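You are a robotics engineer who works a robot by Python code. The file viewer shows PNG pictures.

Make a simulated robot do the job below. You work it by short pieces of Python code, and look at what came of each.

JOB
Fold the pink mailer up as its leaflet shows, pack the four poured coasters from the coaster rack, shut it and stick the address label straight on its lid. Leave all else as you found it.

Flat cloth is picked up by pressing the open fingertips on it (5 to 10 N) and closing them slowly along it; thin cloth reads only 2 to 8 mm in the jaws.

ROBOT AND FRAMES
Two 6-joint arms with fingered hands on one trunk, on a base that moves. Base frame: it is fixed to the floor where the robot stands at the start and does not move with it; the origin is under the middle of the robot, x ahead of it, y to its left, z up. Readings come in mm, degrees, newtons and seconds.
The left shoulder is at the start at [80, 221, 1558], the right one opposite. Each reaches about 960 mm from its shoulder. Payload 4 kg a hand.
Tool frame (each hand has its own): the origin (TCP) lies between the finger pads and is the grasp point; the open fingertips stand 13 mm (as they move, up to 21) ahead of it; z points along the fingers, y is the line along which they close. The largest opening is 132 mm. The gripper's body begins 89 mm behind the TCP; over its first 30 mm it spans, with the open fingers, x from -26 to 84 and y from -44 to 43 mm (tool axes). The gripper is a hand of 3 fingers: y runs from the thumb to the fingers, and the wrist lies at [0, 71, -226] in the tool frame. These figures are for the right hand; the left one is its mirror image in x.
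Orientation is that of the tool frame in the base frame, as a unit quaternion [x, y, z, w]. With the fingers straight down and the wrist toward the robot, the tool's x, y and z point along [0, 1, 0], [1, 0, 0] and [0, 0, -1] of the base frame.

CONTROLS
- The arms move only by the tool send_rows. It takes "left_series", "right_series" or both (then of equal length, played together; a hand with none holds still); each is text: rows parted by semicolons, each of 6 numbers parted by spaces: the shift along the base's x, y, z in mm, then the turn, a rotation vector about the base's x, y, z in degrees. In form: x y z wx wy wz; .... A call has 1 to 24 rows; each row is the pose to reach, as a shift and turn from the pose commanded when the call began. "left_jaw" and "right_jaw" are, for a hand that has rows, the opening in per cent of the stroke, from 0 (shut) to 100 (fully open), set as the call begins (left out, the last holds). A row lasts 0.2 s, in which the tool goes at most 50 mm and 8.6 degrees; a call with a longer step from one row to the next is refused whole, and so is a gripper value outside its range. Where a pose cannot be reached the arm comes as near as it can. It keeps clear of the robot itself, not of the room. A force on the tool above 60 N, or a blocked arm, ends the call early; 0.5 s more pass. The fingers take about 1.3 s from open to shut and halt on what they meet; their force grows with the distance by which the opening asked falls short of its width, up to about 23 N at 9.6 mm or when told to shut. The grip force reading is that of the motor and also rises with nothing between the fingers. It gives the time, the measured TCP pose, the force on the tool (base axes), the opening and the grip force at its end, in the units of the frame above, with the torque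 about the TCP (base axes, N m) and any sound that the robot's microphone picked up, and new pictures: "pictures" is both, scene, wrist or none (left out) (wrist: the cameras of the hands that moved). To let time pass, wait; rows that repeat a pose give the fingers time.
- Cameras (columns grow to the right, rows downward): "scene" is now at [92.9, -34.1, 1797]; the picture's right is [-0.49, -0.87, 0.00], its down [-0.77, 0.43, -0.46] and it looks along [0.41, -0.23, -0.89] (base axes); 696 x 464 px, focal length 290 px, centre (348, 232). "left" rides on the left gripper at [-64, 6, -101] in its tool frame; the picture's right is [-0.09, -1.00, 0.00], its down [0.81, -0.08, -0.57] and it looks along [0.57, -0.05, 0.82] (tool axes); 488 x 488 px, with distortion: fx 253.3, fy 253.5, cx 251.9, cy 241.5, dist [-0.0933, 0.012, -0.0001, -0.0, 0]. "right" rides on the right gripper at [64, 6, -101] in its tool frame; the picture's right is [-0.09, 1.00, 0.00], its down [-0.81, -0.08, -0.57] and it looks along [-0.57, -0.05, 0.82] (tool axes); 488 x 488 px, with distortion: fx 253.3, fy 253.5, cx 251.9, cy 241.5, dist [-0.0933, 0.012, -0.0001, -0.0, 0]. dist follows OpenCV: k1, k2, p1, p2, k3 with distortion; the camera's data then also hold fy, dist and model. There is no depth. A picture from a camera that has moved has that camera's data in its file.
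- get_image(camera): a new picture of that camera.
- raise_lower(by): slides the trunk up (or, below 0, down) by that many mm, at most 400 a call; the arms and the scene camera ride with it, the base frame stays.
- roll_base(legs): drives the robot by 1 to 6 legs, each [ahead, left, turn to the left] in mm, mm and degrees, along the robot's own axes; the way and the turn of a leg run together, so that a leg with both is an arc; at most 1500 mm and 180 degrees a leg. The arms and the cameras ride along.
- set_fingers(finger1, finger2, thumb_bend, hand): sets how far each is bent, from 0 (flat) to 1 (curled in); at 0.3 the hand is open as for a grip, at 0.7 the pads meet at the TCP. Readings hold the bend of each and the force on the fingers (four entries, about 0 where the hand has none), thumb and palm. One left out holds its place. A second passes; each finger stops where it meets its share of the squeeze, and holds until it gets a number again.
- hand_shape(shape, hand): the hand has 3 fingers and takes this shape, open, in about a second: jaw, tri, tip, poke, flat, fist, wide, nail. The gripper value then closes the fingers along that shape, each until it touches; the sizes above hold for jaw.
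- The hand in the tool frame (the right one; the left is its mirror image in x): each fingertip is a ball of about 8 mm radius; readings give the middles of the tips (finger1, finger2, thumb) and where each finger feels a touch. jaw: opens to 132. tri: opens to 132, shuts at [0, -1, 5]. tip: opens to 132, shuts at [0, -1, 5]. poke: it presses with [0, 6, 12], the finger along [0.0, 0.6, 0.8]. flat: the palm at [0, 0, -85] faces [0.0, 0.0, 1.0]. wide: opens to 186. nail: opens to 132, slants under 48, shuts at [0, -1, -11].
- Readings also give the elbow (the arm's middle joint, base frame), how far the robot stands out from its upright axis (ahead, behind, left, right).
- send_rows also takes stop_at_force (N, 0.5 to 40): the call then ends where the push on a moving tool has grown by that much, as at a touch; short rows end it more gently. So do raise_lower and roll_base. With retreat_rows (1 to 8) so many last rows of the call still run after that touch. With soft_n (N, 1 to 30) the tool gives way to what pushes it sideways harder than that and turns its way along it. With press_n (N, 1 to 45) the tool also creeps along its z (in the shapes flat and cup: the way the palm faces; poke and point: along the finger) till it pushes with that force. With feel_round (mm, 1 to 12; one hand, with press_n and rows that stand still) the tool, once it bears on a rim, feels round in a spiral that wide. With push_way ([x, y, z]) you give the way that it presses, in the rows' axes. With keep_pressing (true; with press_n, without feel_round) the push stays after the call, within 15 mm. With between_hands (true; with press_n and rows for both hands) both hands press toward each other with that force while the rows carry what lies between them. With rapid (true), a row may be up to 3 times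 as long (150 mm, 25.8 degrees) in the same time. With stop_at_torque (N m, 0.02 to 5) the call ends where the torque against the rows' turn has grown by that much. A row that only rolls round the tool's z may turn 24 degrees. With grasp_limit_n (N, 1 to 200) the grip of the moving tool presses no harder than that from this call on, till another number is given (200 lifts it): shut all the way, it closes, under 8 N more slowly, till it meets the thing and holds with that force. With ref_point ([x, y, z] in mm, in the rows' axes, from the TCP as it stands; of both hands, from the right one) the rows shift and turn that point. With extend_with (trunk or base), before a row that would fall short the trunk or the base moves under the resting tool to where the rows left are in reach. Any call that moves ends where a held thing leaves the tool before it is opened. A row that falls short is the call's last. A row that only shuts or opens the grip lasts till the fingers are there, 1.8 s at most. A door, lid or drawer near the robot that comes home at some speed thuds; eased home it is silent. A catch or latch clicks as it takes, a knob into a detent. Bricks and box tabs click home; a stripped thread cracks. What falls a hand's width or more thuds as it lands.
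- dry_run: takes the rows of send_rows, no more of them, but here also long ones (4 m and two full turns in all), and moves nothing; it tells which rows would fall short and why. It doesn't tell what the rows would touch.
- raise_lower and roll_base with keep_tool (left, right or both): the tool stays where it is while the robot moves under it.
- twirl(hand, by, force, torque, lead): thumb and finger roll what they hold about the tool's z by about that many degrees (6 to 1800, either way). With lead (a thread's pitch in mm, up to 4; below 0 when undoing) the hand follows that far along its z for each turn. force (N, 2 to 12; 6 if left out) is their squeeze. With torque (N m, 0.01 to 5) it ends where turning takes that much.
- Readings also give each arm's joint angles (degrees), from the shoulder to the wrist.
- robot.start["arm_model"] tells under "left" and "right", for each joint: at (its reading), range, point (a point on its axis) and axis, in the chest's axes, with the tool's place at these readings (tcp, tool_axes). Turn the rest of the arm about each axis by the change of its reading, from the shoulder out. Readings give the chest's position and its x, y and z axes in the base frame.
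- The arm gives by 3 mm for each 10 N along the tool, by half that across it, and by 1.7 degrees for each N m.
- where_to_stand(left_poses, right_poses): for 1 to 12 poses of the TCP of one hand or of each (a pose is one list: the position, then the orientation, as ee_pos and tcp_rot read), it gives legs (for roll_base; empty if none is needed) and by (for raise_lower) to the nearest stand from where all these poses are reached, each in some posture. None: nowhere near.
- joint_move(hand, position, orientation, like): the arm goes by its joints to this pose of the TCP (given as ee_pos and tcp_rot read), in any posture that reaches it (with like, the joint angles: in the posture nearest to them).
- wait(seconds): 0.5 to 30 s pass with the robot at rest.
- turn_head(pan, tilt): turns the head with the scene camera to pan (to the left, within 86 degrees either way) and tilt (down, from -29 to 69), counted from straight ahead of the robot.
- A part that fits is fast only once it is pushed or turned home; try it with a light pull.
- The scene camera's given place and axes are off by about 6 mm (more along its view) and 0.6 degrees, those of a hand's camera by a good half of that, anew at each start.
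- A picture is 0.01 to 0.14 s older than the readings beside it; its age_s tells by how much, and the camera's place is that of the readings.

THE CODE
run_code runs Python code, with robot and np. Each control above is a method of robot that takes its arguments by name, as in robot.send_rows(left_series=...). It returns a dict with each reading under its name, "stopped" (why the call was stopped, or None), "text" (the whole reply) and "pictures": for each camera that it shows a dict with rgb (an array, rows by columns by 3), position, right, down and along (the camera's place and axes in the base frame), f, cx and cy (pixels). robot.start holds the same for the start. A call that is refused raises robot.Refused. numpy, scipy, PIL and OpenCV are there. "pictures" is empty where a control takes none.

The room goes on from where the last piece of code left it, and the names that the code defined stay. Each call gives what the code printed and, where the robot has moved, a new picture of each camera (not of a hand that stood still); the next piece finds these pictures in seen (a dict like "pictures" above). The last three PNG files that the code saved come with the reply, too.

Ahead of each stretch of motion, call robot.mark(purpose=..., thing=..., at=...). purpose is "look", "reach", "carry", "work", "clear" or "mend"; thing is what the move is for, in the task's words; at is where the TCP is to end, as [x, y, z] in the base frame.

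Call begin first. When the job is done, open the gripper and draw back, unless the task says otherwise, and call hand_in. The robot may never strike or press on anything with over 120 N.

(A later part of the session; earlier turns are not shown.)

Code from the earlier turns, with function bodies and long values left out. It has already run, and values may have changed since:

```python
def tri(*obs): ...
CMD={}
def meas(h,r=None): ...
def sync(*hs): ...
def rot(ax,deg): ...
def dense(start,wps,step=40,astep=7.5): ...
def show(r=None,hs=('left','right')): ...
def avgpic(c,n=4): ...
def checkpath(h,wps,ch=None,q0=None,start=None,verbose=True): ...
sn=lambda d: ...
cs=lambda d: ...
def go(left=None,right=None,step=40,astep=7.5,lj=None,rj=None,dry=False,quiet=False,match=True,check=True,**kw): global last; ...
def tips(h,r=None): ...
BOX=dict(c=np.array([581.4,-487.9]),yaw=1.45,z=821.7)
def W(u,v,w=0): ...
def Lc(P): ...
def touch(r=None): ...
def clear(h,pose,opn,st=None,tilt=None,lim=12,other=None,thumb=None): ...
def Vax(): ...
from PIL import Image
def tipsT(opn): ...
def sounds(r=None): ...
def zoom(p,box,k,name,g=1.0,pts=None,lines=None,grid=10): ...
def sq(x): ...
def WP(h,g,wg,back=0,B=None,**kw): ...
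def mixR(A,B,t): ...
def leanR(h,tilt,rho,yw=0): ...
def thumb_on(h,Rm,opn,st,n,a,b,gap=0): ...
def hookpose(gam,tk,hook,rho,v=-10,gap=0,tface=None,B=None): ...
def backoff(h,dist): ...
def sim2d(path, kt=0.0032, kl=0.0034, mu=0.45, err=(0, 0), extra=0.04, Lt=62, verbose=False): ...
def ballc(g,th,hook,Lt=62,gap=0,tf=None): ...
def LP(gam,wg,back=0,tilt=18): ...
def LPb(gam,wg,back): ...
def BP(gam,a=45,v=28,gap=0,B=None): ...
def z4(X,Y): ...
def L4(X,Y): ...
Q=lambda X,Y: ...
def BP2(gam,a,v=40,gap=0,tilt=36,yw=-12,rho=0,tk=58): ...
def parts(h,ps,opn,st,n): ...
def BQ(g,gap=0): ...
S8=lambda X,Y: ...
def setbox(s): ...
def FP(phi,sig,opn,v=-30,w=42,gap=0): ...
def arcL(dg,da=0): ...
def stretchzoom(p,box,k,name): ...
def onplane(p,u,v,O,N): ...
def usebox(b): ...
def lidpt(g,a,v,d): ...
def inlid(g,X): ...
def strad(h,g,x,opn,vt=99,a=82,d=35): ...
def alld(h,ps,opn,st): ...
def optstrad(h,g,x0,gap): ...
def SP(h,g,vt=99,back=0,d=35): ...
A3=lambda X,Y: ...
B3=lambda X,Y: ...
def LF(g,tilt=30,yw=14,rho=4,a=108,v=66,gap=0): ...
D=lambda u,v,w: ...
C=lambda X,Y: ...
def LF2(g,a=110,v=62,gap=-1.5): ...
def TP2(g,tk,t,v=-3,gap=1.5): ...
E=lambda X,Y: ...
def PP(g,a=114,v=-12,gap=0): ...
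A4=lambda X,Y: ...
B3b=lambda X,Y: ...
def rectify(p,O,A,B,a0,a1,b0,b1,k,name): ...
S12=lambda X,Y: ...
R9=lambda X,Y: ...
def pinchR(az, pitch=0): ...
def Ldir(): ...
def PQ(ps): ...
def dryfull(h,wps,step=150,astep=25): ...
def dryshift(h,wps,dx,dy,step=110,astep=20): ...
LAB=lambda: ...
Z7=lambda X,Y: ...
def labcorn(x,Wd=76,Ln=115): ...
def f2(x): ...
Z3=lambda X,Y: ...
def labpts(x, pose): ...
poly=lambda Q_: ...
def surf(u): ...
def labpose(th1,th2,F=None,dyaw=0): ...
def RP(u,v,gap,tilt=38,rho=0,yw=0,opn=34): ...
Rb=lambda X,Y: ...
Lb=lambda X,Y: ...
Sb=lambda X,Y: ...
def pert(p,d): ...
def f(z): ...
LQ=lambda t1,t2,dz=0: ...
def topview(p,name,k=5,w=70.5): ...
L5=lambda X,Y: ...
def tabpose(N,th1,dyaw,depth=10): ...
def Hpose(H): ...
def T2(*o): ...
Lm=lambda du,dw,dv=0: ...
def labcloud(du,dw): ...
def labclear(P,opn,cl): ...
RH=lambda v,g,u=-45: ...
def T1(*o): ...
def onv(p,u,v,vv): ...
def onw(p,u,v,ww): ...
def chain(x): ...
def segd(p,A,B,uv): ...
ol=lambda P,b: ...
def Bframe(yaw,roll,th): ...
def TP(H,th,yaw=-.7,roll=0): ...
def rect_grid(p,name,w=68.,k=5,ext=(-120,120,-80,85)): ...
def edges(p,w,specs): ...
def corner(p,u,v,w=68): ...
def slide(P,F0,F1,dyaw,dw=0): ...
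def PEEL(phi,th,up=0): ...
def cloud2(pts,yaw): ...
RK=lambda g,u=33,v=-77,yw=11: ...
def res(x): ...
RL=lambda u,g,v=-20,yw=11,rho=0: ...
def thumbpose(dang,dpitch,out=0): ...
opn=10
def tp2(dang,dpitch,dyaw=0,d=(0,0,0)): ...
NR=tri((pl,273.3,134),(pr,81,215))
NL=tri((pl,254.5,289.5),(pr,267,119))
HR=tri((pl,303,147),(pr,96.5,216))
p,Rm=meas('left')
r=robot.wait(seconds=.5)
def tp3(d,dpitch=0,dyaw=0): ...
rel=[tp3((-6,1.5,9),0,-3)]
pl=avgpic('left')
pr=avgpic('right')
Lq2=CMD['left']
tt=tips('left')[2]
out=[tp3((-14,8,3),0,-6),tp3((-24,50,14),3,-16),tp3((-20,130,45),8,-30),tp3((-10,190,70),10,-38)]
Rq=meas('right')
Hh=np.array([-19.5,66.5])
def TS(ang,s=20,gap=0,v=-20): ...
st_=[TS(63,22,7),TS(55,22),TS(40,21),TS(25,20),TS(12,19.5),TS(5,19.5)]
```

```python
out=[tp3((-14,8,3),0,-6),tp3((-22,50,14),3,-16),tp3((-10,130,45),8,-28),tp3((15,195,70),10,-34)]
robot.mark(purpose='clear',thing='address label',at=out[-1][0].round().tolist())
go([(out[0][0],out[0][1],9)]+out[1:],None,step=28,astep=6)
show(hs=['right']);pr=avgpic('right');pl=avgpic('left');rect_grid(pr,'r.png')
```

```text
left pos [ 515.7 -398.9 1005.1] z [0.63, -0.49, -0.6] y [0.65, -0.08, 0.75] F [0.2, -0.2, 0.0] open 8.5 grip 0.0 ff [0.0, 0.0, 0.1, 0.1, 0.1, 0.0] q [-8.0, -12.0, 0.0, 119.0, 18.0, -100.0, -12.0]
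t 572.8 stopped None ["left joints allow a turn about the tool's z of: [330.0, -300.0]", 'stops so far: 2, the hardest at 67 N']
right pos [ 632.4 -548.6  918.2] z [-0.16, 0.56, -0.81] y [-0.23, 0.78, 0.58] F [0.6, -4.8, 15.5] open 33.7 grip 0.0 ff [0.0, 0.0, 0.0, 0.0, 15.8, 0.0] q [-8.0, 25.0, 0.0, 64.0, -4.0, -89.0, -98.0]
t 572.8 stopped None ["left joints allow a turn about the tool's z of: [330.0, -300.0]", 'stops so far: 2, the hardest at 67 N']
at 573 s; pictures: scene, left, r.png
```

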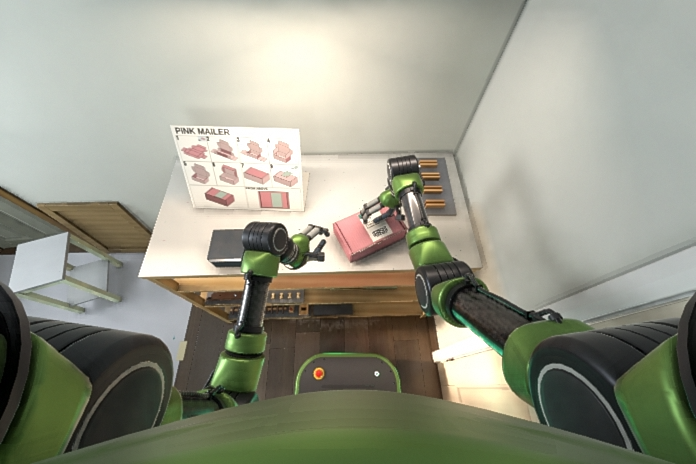

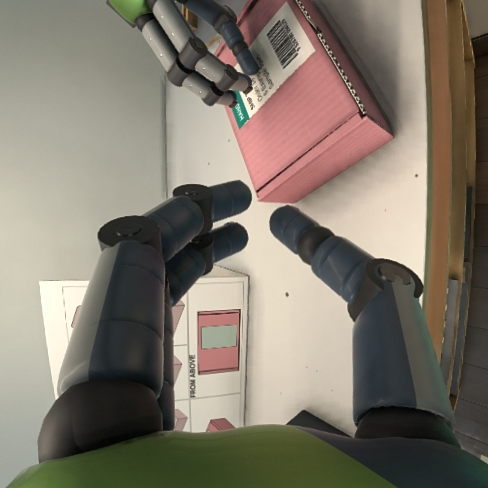

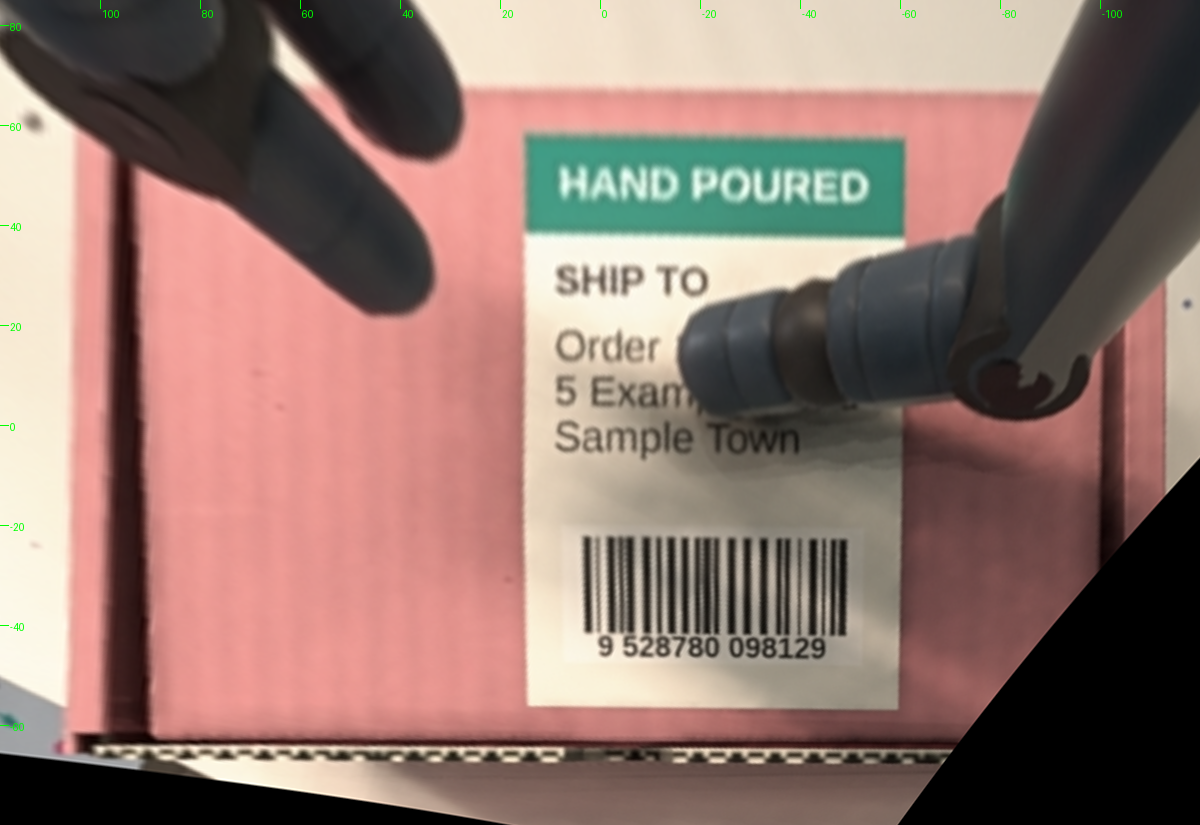

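```python
sync('left','right')
robot.mark(purpose='work',thing='address label (press its near end on)',at=RL(-38,0)[0].round().tolist())
up=(CMD['right'][0]+[0,0,21],CMD['right'][1])
try: go(None,[up],step=11,quiet=True,check=False)
except RuntimeError as e: print(e)
sync('right');print([np.round(Lc(t),1) for t in tips('right')])
go(None,[RL(-18,12,-22),RL(-39,3,-22)],step=14,quiet=True)
print([np.round(Lc(t),1) for t in tips('right')])
go(None,[(CMD['right'][0]+[0,0,-7],CMD['right'][1],4.1)]+[(None,None)]*5,press_n=14,push_way=[0,0,-1])
touch();print([np.round(Lc(t),1) for t in tips('right')]);print(sounds() if callable(sounds) else '')
```

```text
[array([  0.8,  20.7, 121.4]), array([ 24.1,  16. , 120.9]), array([  4.2, -22.5,  92.6])]
[array([-44.9,  21.3, 107.7]), array([-21.6,  16.6, 107.2]), array([-41.4, -21.9,  78.9])]
right pos [ 589.  -565.6  911.9] z [-0.16, 0.57, -0.81] y [-0.23, 0.78, 0.59] F [-3.8, -1.4, 20.6] open 31.3 grip 0.1 ff [0.0, 0.1, 0.0, 0.0, 20.0, 0.0] q [-6.0, 18.0, 0.0, 75.0, -4.0, -92.0, -100.0]
t 577.3 stopped None ["right joints allow a turn about the tool's z of: [50.0, -70.0]", 'stops so far: 2, the hardest at 67 N']
['right_touch: [-, -, [-5.1, -22.8, 13.9]]']
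[array([-44.8,  21.3, 100.2]), array([-21.4,  16.6,  99.8]), array([-41.5, -19.2,  74.1])]
[]
at 577 s; pictures: scene, right
```

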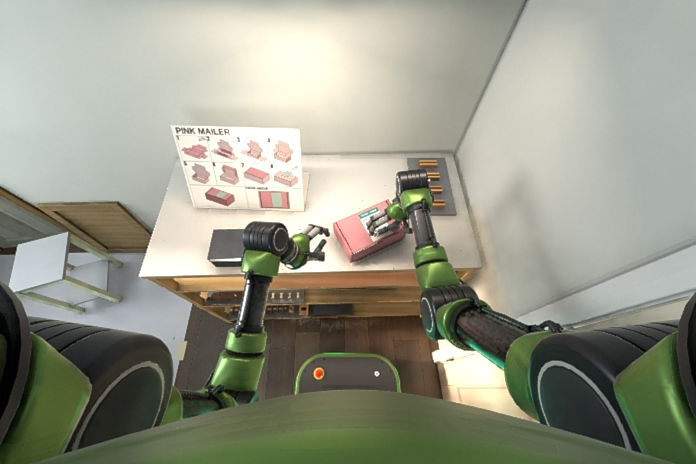

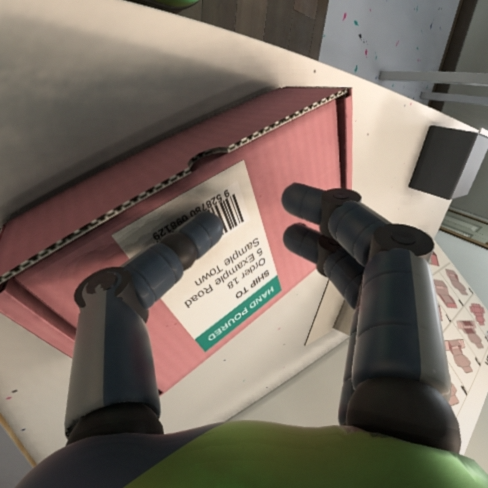

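```python
f1=RL(-25,75,-50);f2=RL(5,150,-90)
print(dryfull('right',[f1,f2]),clear('right',f2,130,lim=60))
robot.mark(purpose='clear',thing='pink mailer',at=f2[0].round().tolist())
up=(CMD['right'][0]+[0,0,24],CMD['right'][1],12)
try: go(None,[up,(f1[0],f1[1],30)],quiet=True,check=False)
except RuntimeError as e: print(e)
sync('right');pr1=avgpic('right')
lf=(CMD['left'][0]+[0,25,45],CMD['left'][1])
go([lf],[f2],step=25,lj=100,rj=70)
pr=avgpic('right');pl=avgpic('left');ps=avgpic('scene')
rect_grid(pr1,'r.png');zoom(ps,(310,185,420,275),9,'s.png');zoom(pr1,(0,0,488,488),2,'z.png',grid=20)
e=edges(pr1,68,{'back':('u',66,(-85,-20),5),'far':('u',57,(-54,0),4),'near':('u',-57,(-54,10),4),'right':('v',-60,(-50,50),5),'left':('v',17,(-50,0),5),'front':('u',-66,(20,85),3)})
```

```text
(2, 'every row is in reach') {}
left pos [ 517.2 -376.3 1051.6] z [0.63, -0.49, -0.6] y [0.65, -0.08, 0.75] F [-0.1, -0.3, -1.0] open 130.9 grip 0.2 ff [0.1, 0.0, 0.0, 0.0, 0.0, 0.1] q [-4.0, -10.0, 0.0, 126.0, 20.0, -109.0, -13.0]
right pos [ 659.5 -606.5 1069.8] z [-0.16, 0.56, -0.81] y [-0.22, 0.78, 0.59] F [0.9, -0.2, 0.1] open 131.2 grip 0.1 ff [0.1, 0.0, 0.1, 0.0, 0.0, 0.0] q [-2.0, 31.0, 0.0, 80.0, -4.0, -110.0, -106.0]
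t 581.2 stopped None ["left joints allow a turn about the tool's z of: [140.0, -190.0]", "right joints allow a turn about the tool's z of: [10.0, -70.0]", 'stops so far: 2, the hardest at 67 N']
back at -52.5 : 64.5 yaw -0.44 rms 0.07 33 33
far at -27.0 : 55.0 yaw -0.79 rms 0.06 28 28
near at -22.0 : -59.2 yaw -0.6 rms 0.02 33 33
right at 0.0 : -60.8 yaw -3.88 rms 1.26 46 51
left at -25.0 : 16.2 yaw 0.29 rms 0.05 26 26
front at 52.5 : -66.4 yaw -0.34 rms 0.07 28 33
at 581 s; pictures: scene, right, left, r.png, s.png, z.png
```

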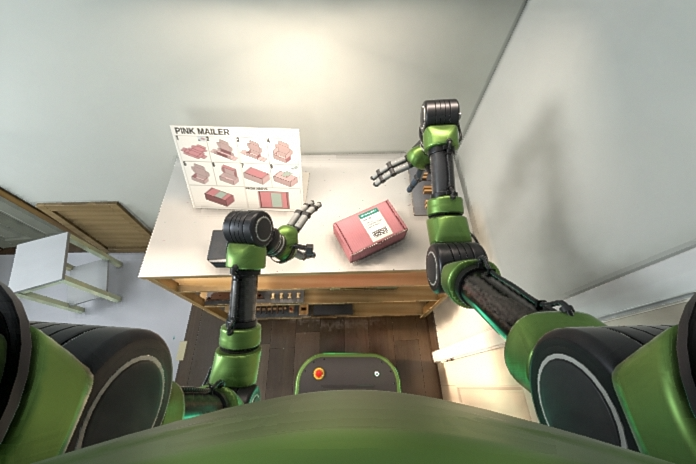

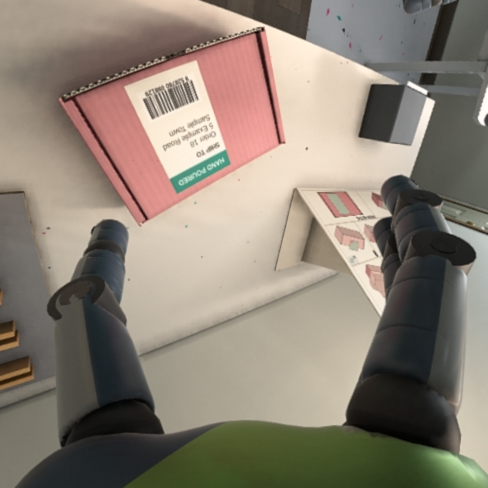

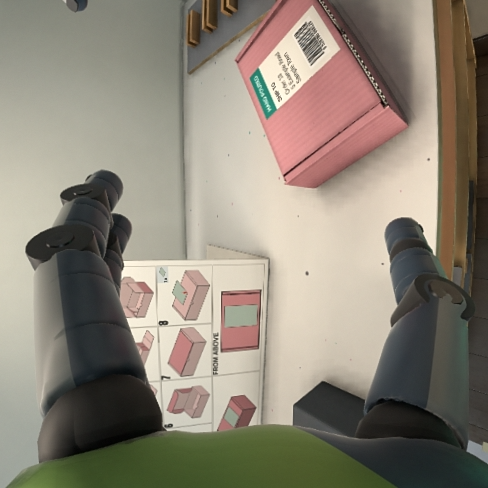

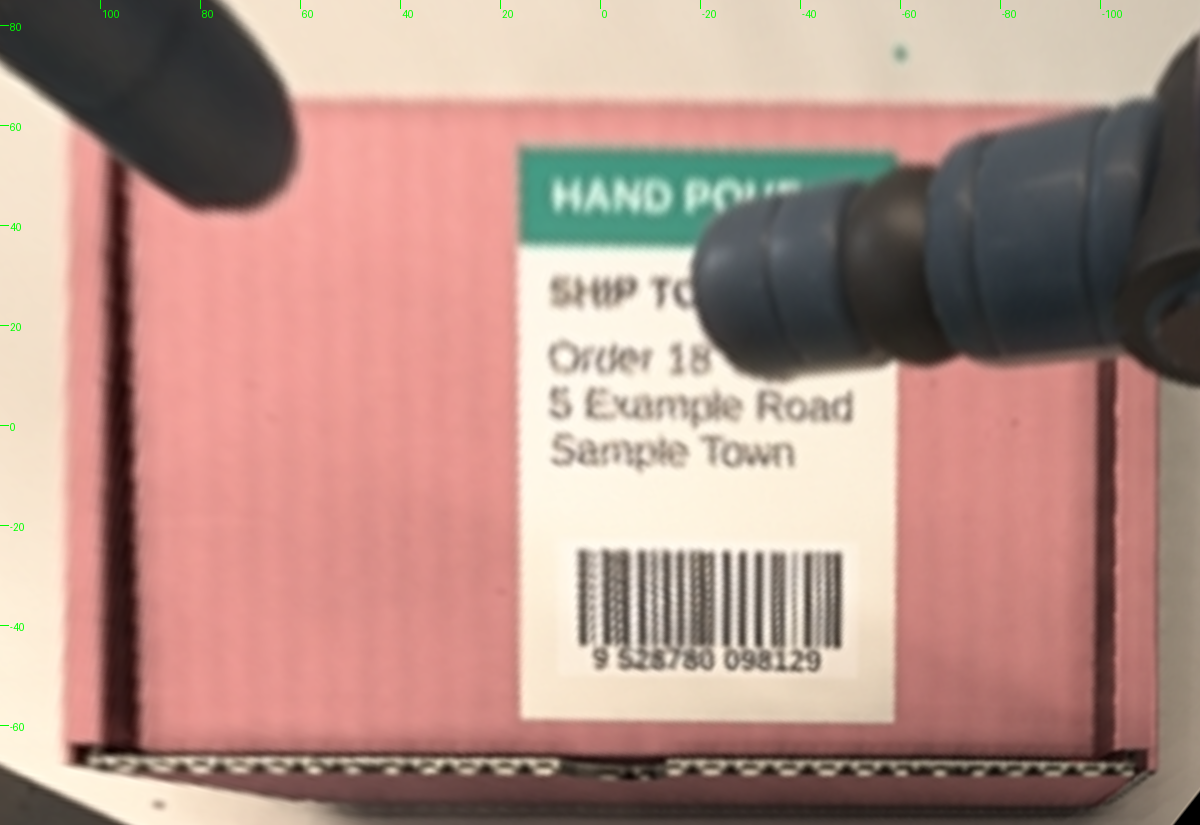

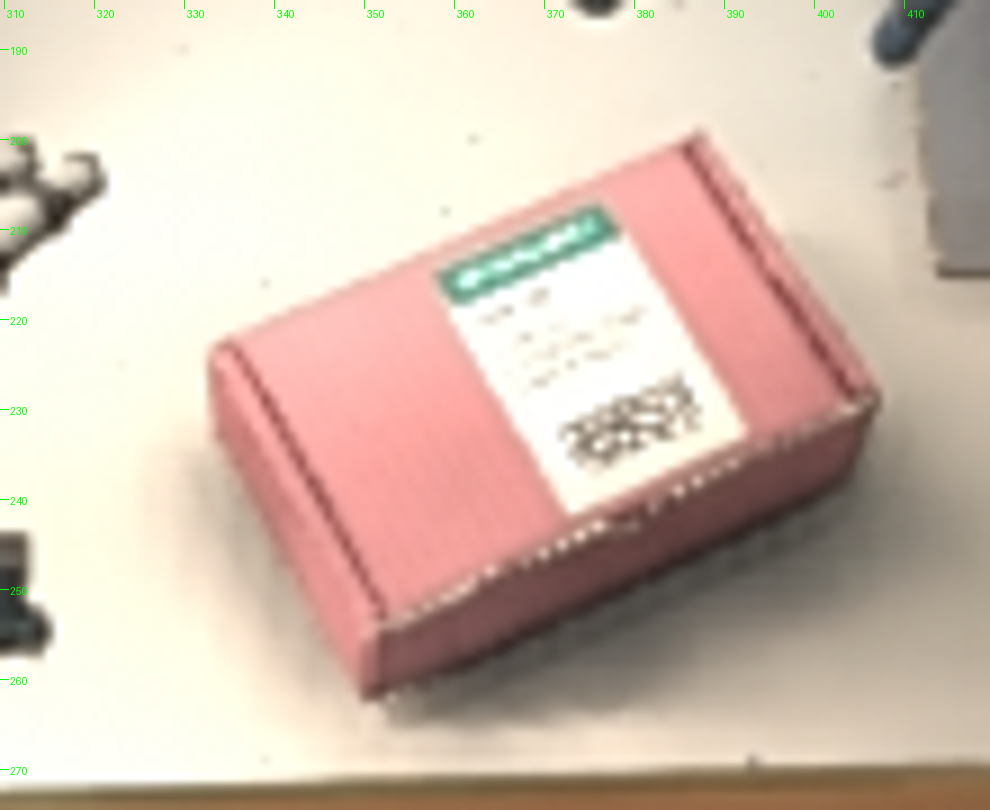

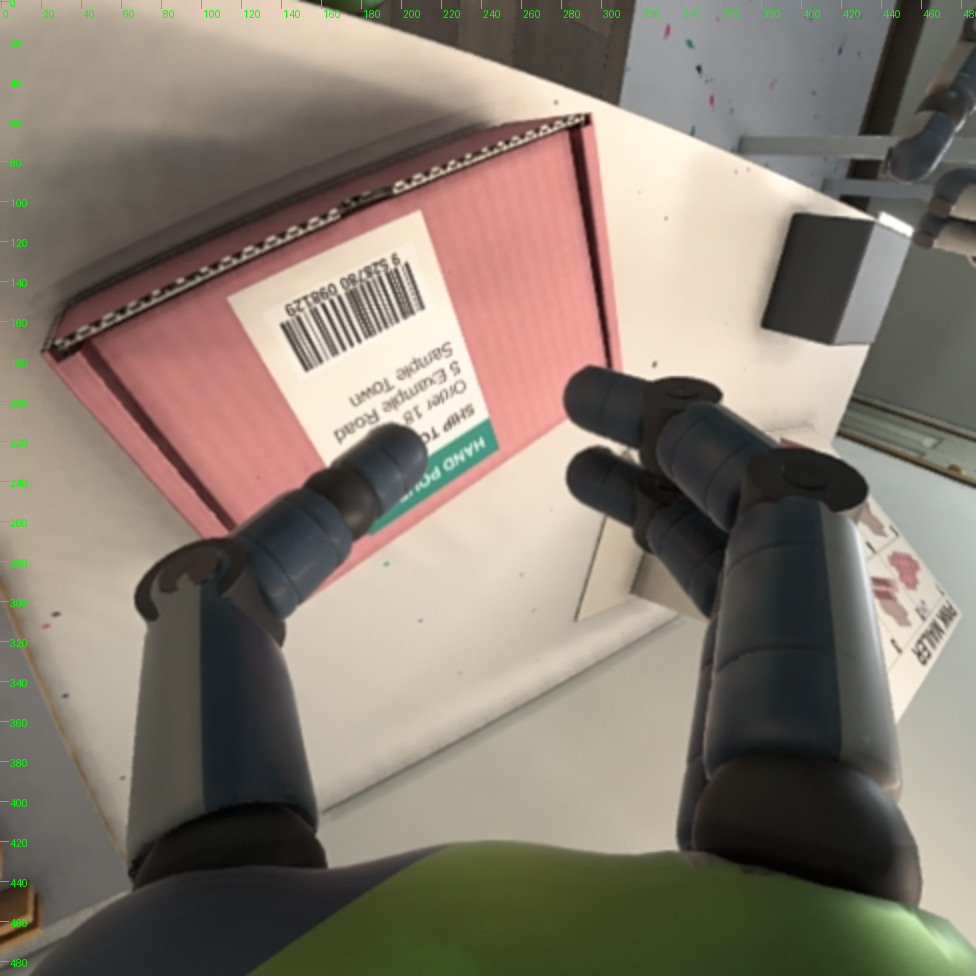

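```python
robot.wait(seconds=3)
pr2=avgpic('right');pl2=avgpic('left');ps2=avgpic('scene')
print(np.abs(pr2['rgb'].astype(int)-pr['rgb'])[20:225,55:290].mean(),np.abs(pl2['rgb'].astype(int)-pl['rgb'])[0:190,230:410].mean())
rect_grid(pr2,'r.png');zoom(ps2,(130,115,490,300),3,'s.png',grid=20)
e=edges(pr2,68,{'back':('u',65,(-85,85),4),'far':('u',55,(-54,10),4),'near':('u',-59,(-54,10),3),'right':('v',-60,(-50,30),5),'left':('v',17,(-50,30),5)})
p0=robot.start['pictures']['scene']
O=np.array([0,0,821.]);a=rectify(p0,O,np.array([0,-1.,0]),np.array([1.,0,0]),-260,950,460,1030,.9,'z.png');b=rectify(ps2,O,np.array([0,-1.,0]),np.array([1.,0,0]),-260,950,460,1030,.9,'z.png')
Image.fromarray(np.vstack([a,b])).save('z.png')
```

```text
1.9018785677218475 4.766432748538012
back at 0.0 : 66.2 yaw -0.24 rms 0.08 86 86
far at -22.0 : 55.8 yaw -0.46 rms 0.07 33 33
near at -22.0 : -58.2 yaw -0.48 rms 0.02 33 33
right at -10.0 : -60.0 yaw -0.24 rms 0.08 41 41
left at -10.0 : 16.1 yaw 0.24 rms 0.09 41 41
at 584 s; pictures: scene, r.png, s.png, z.png
```

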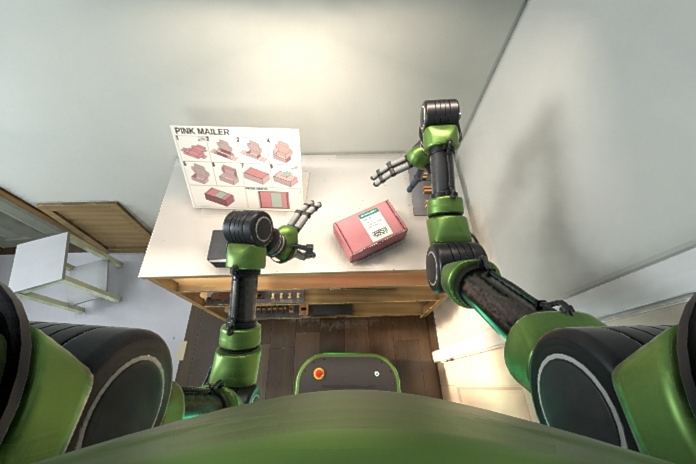

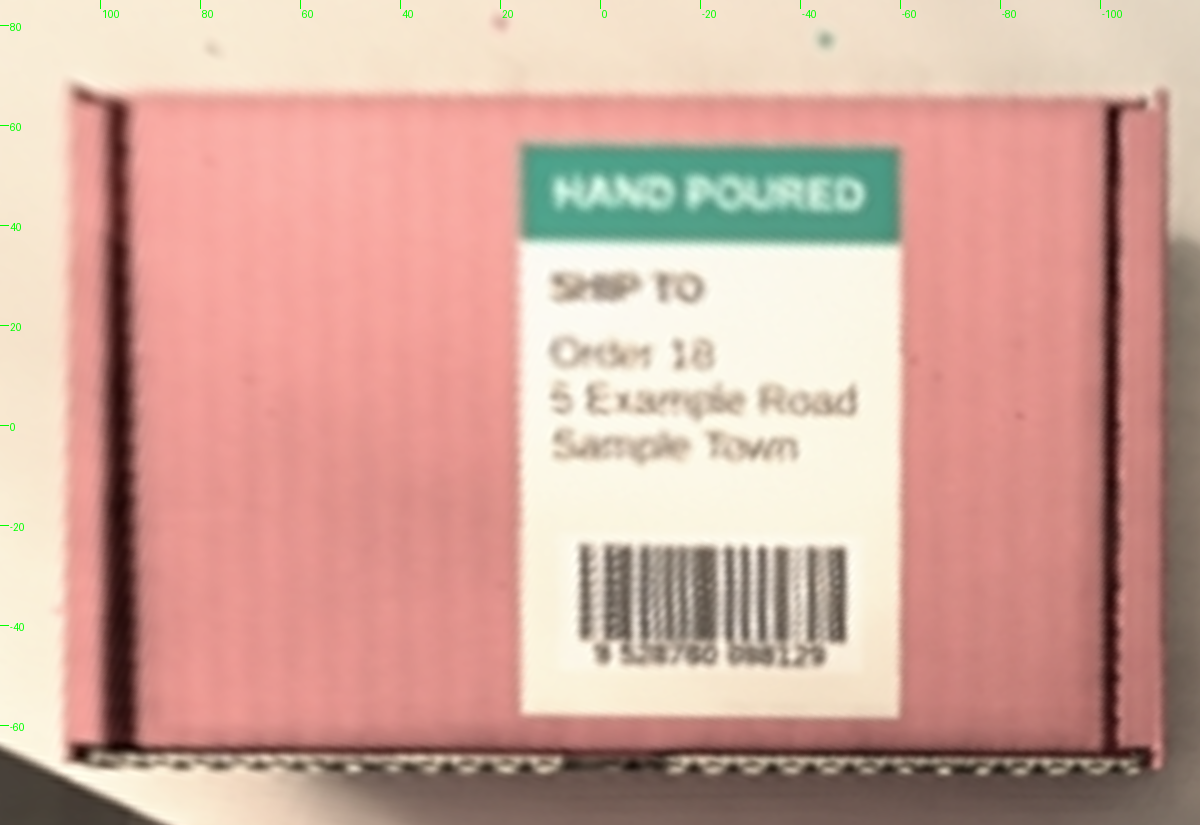

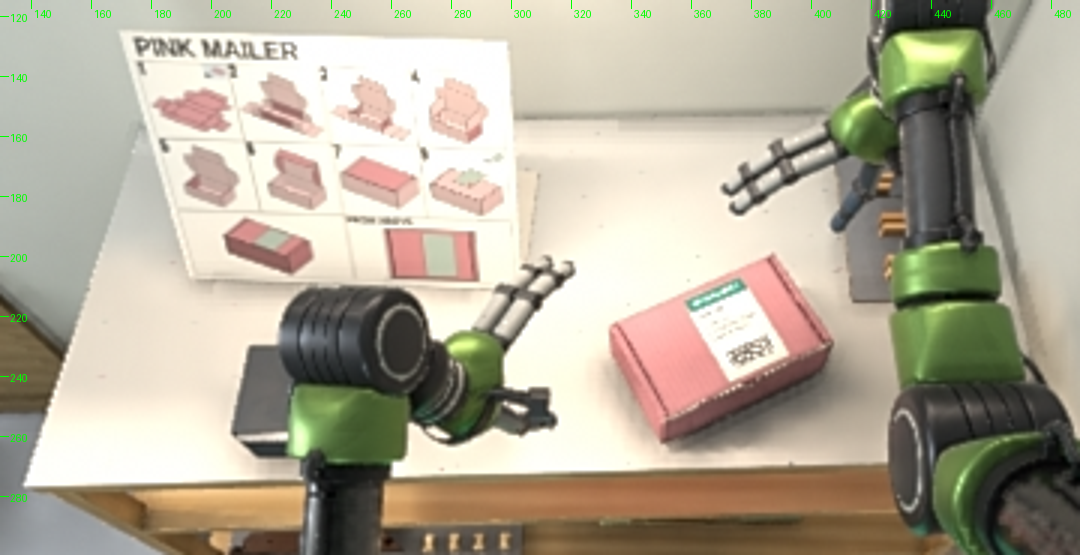

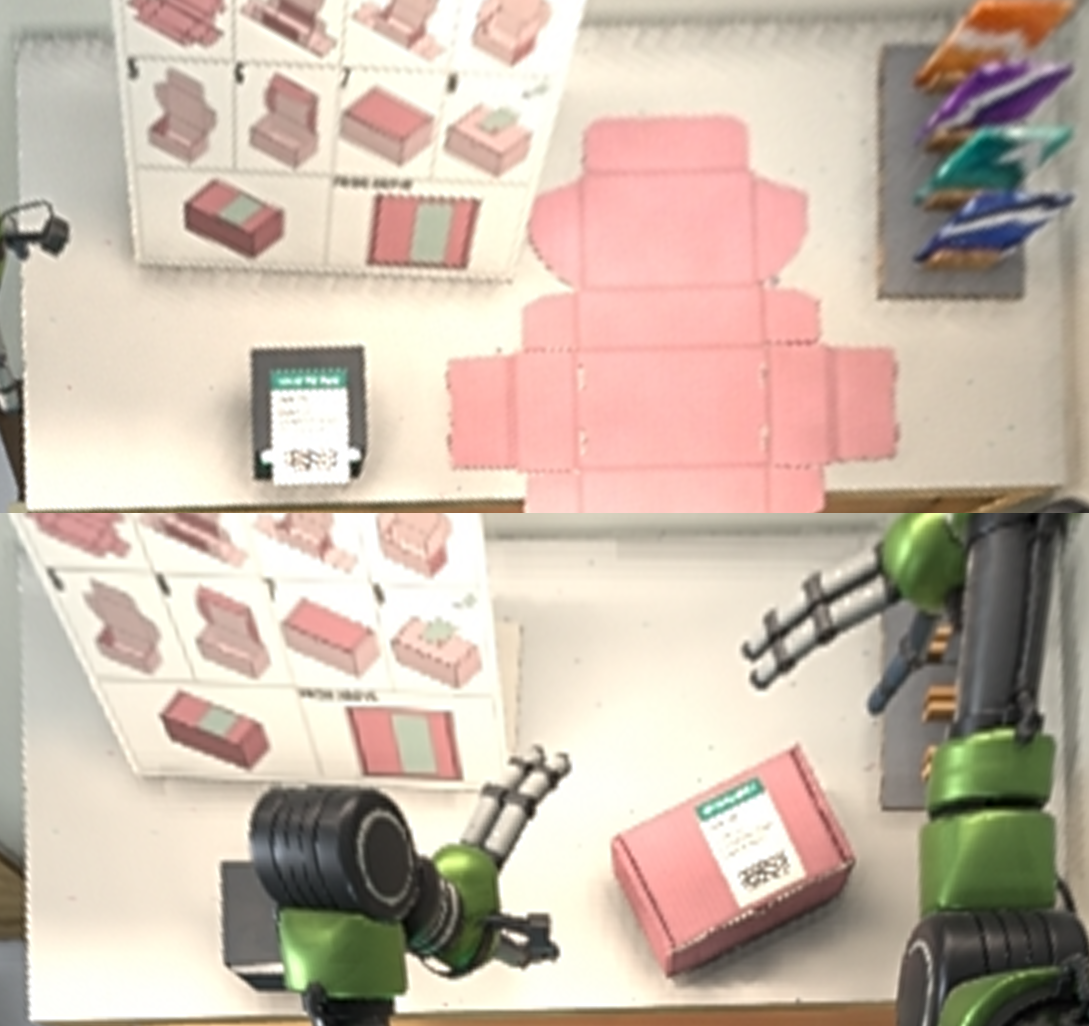

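Request:
hand_in()

```text
Handed in.
```

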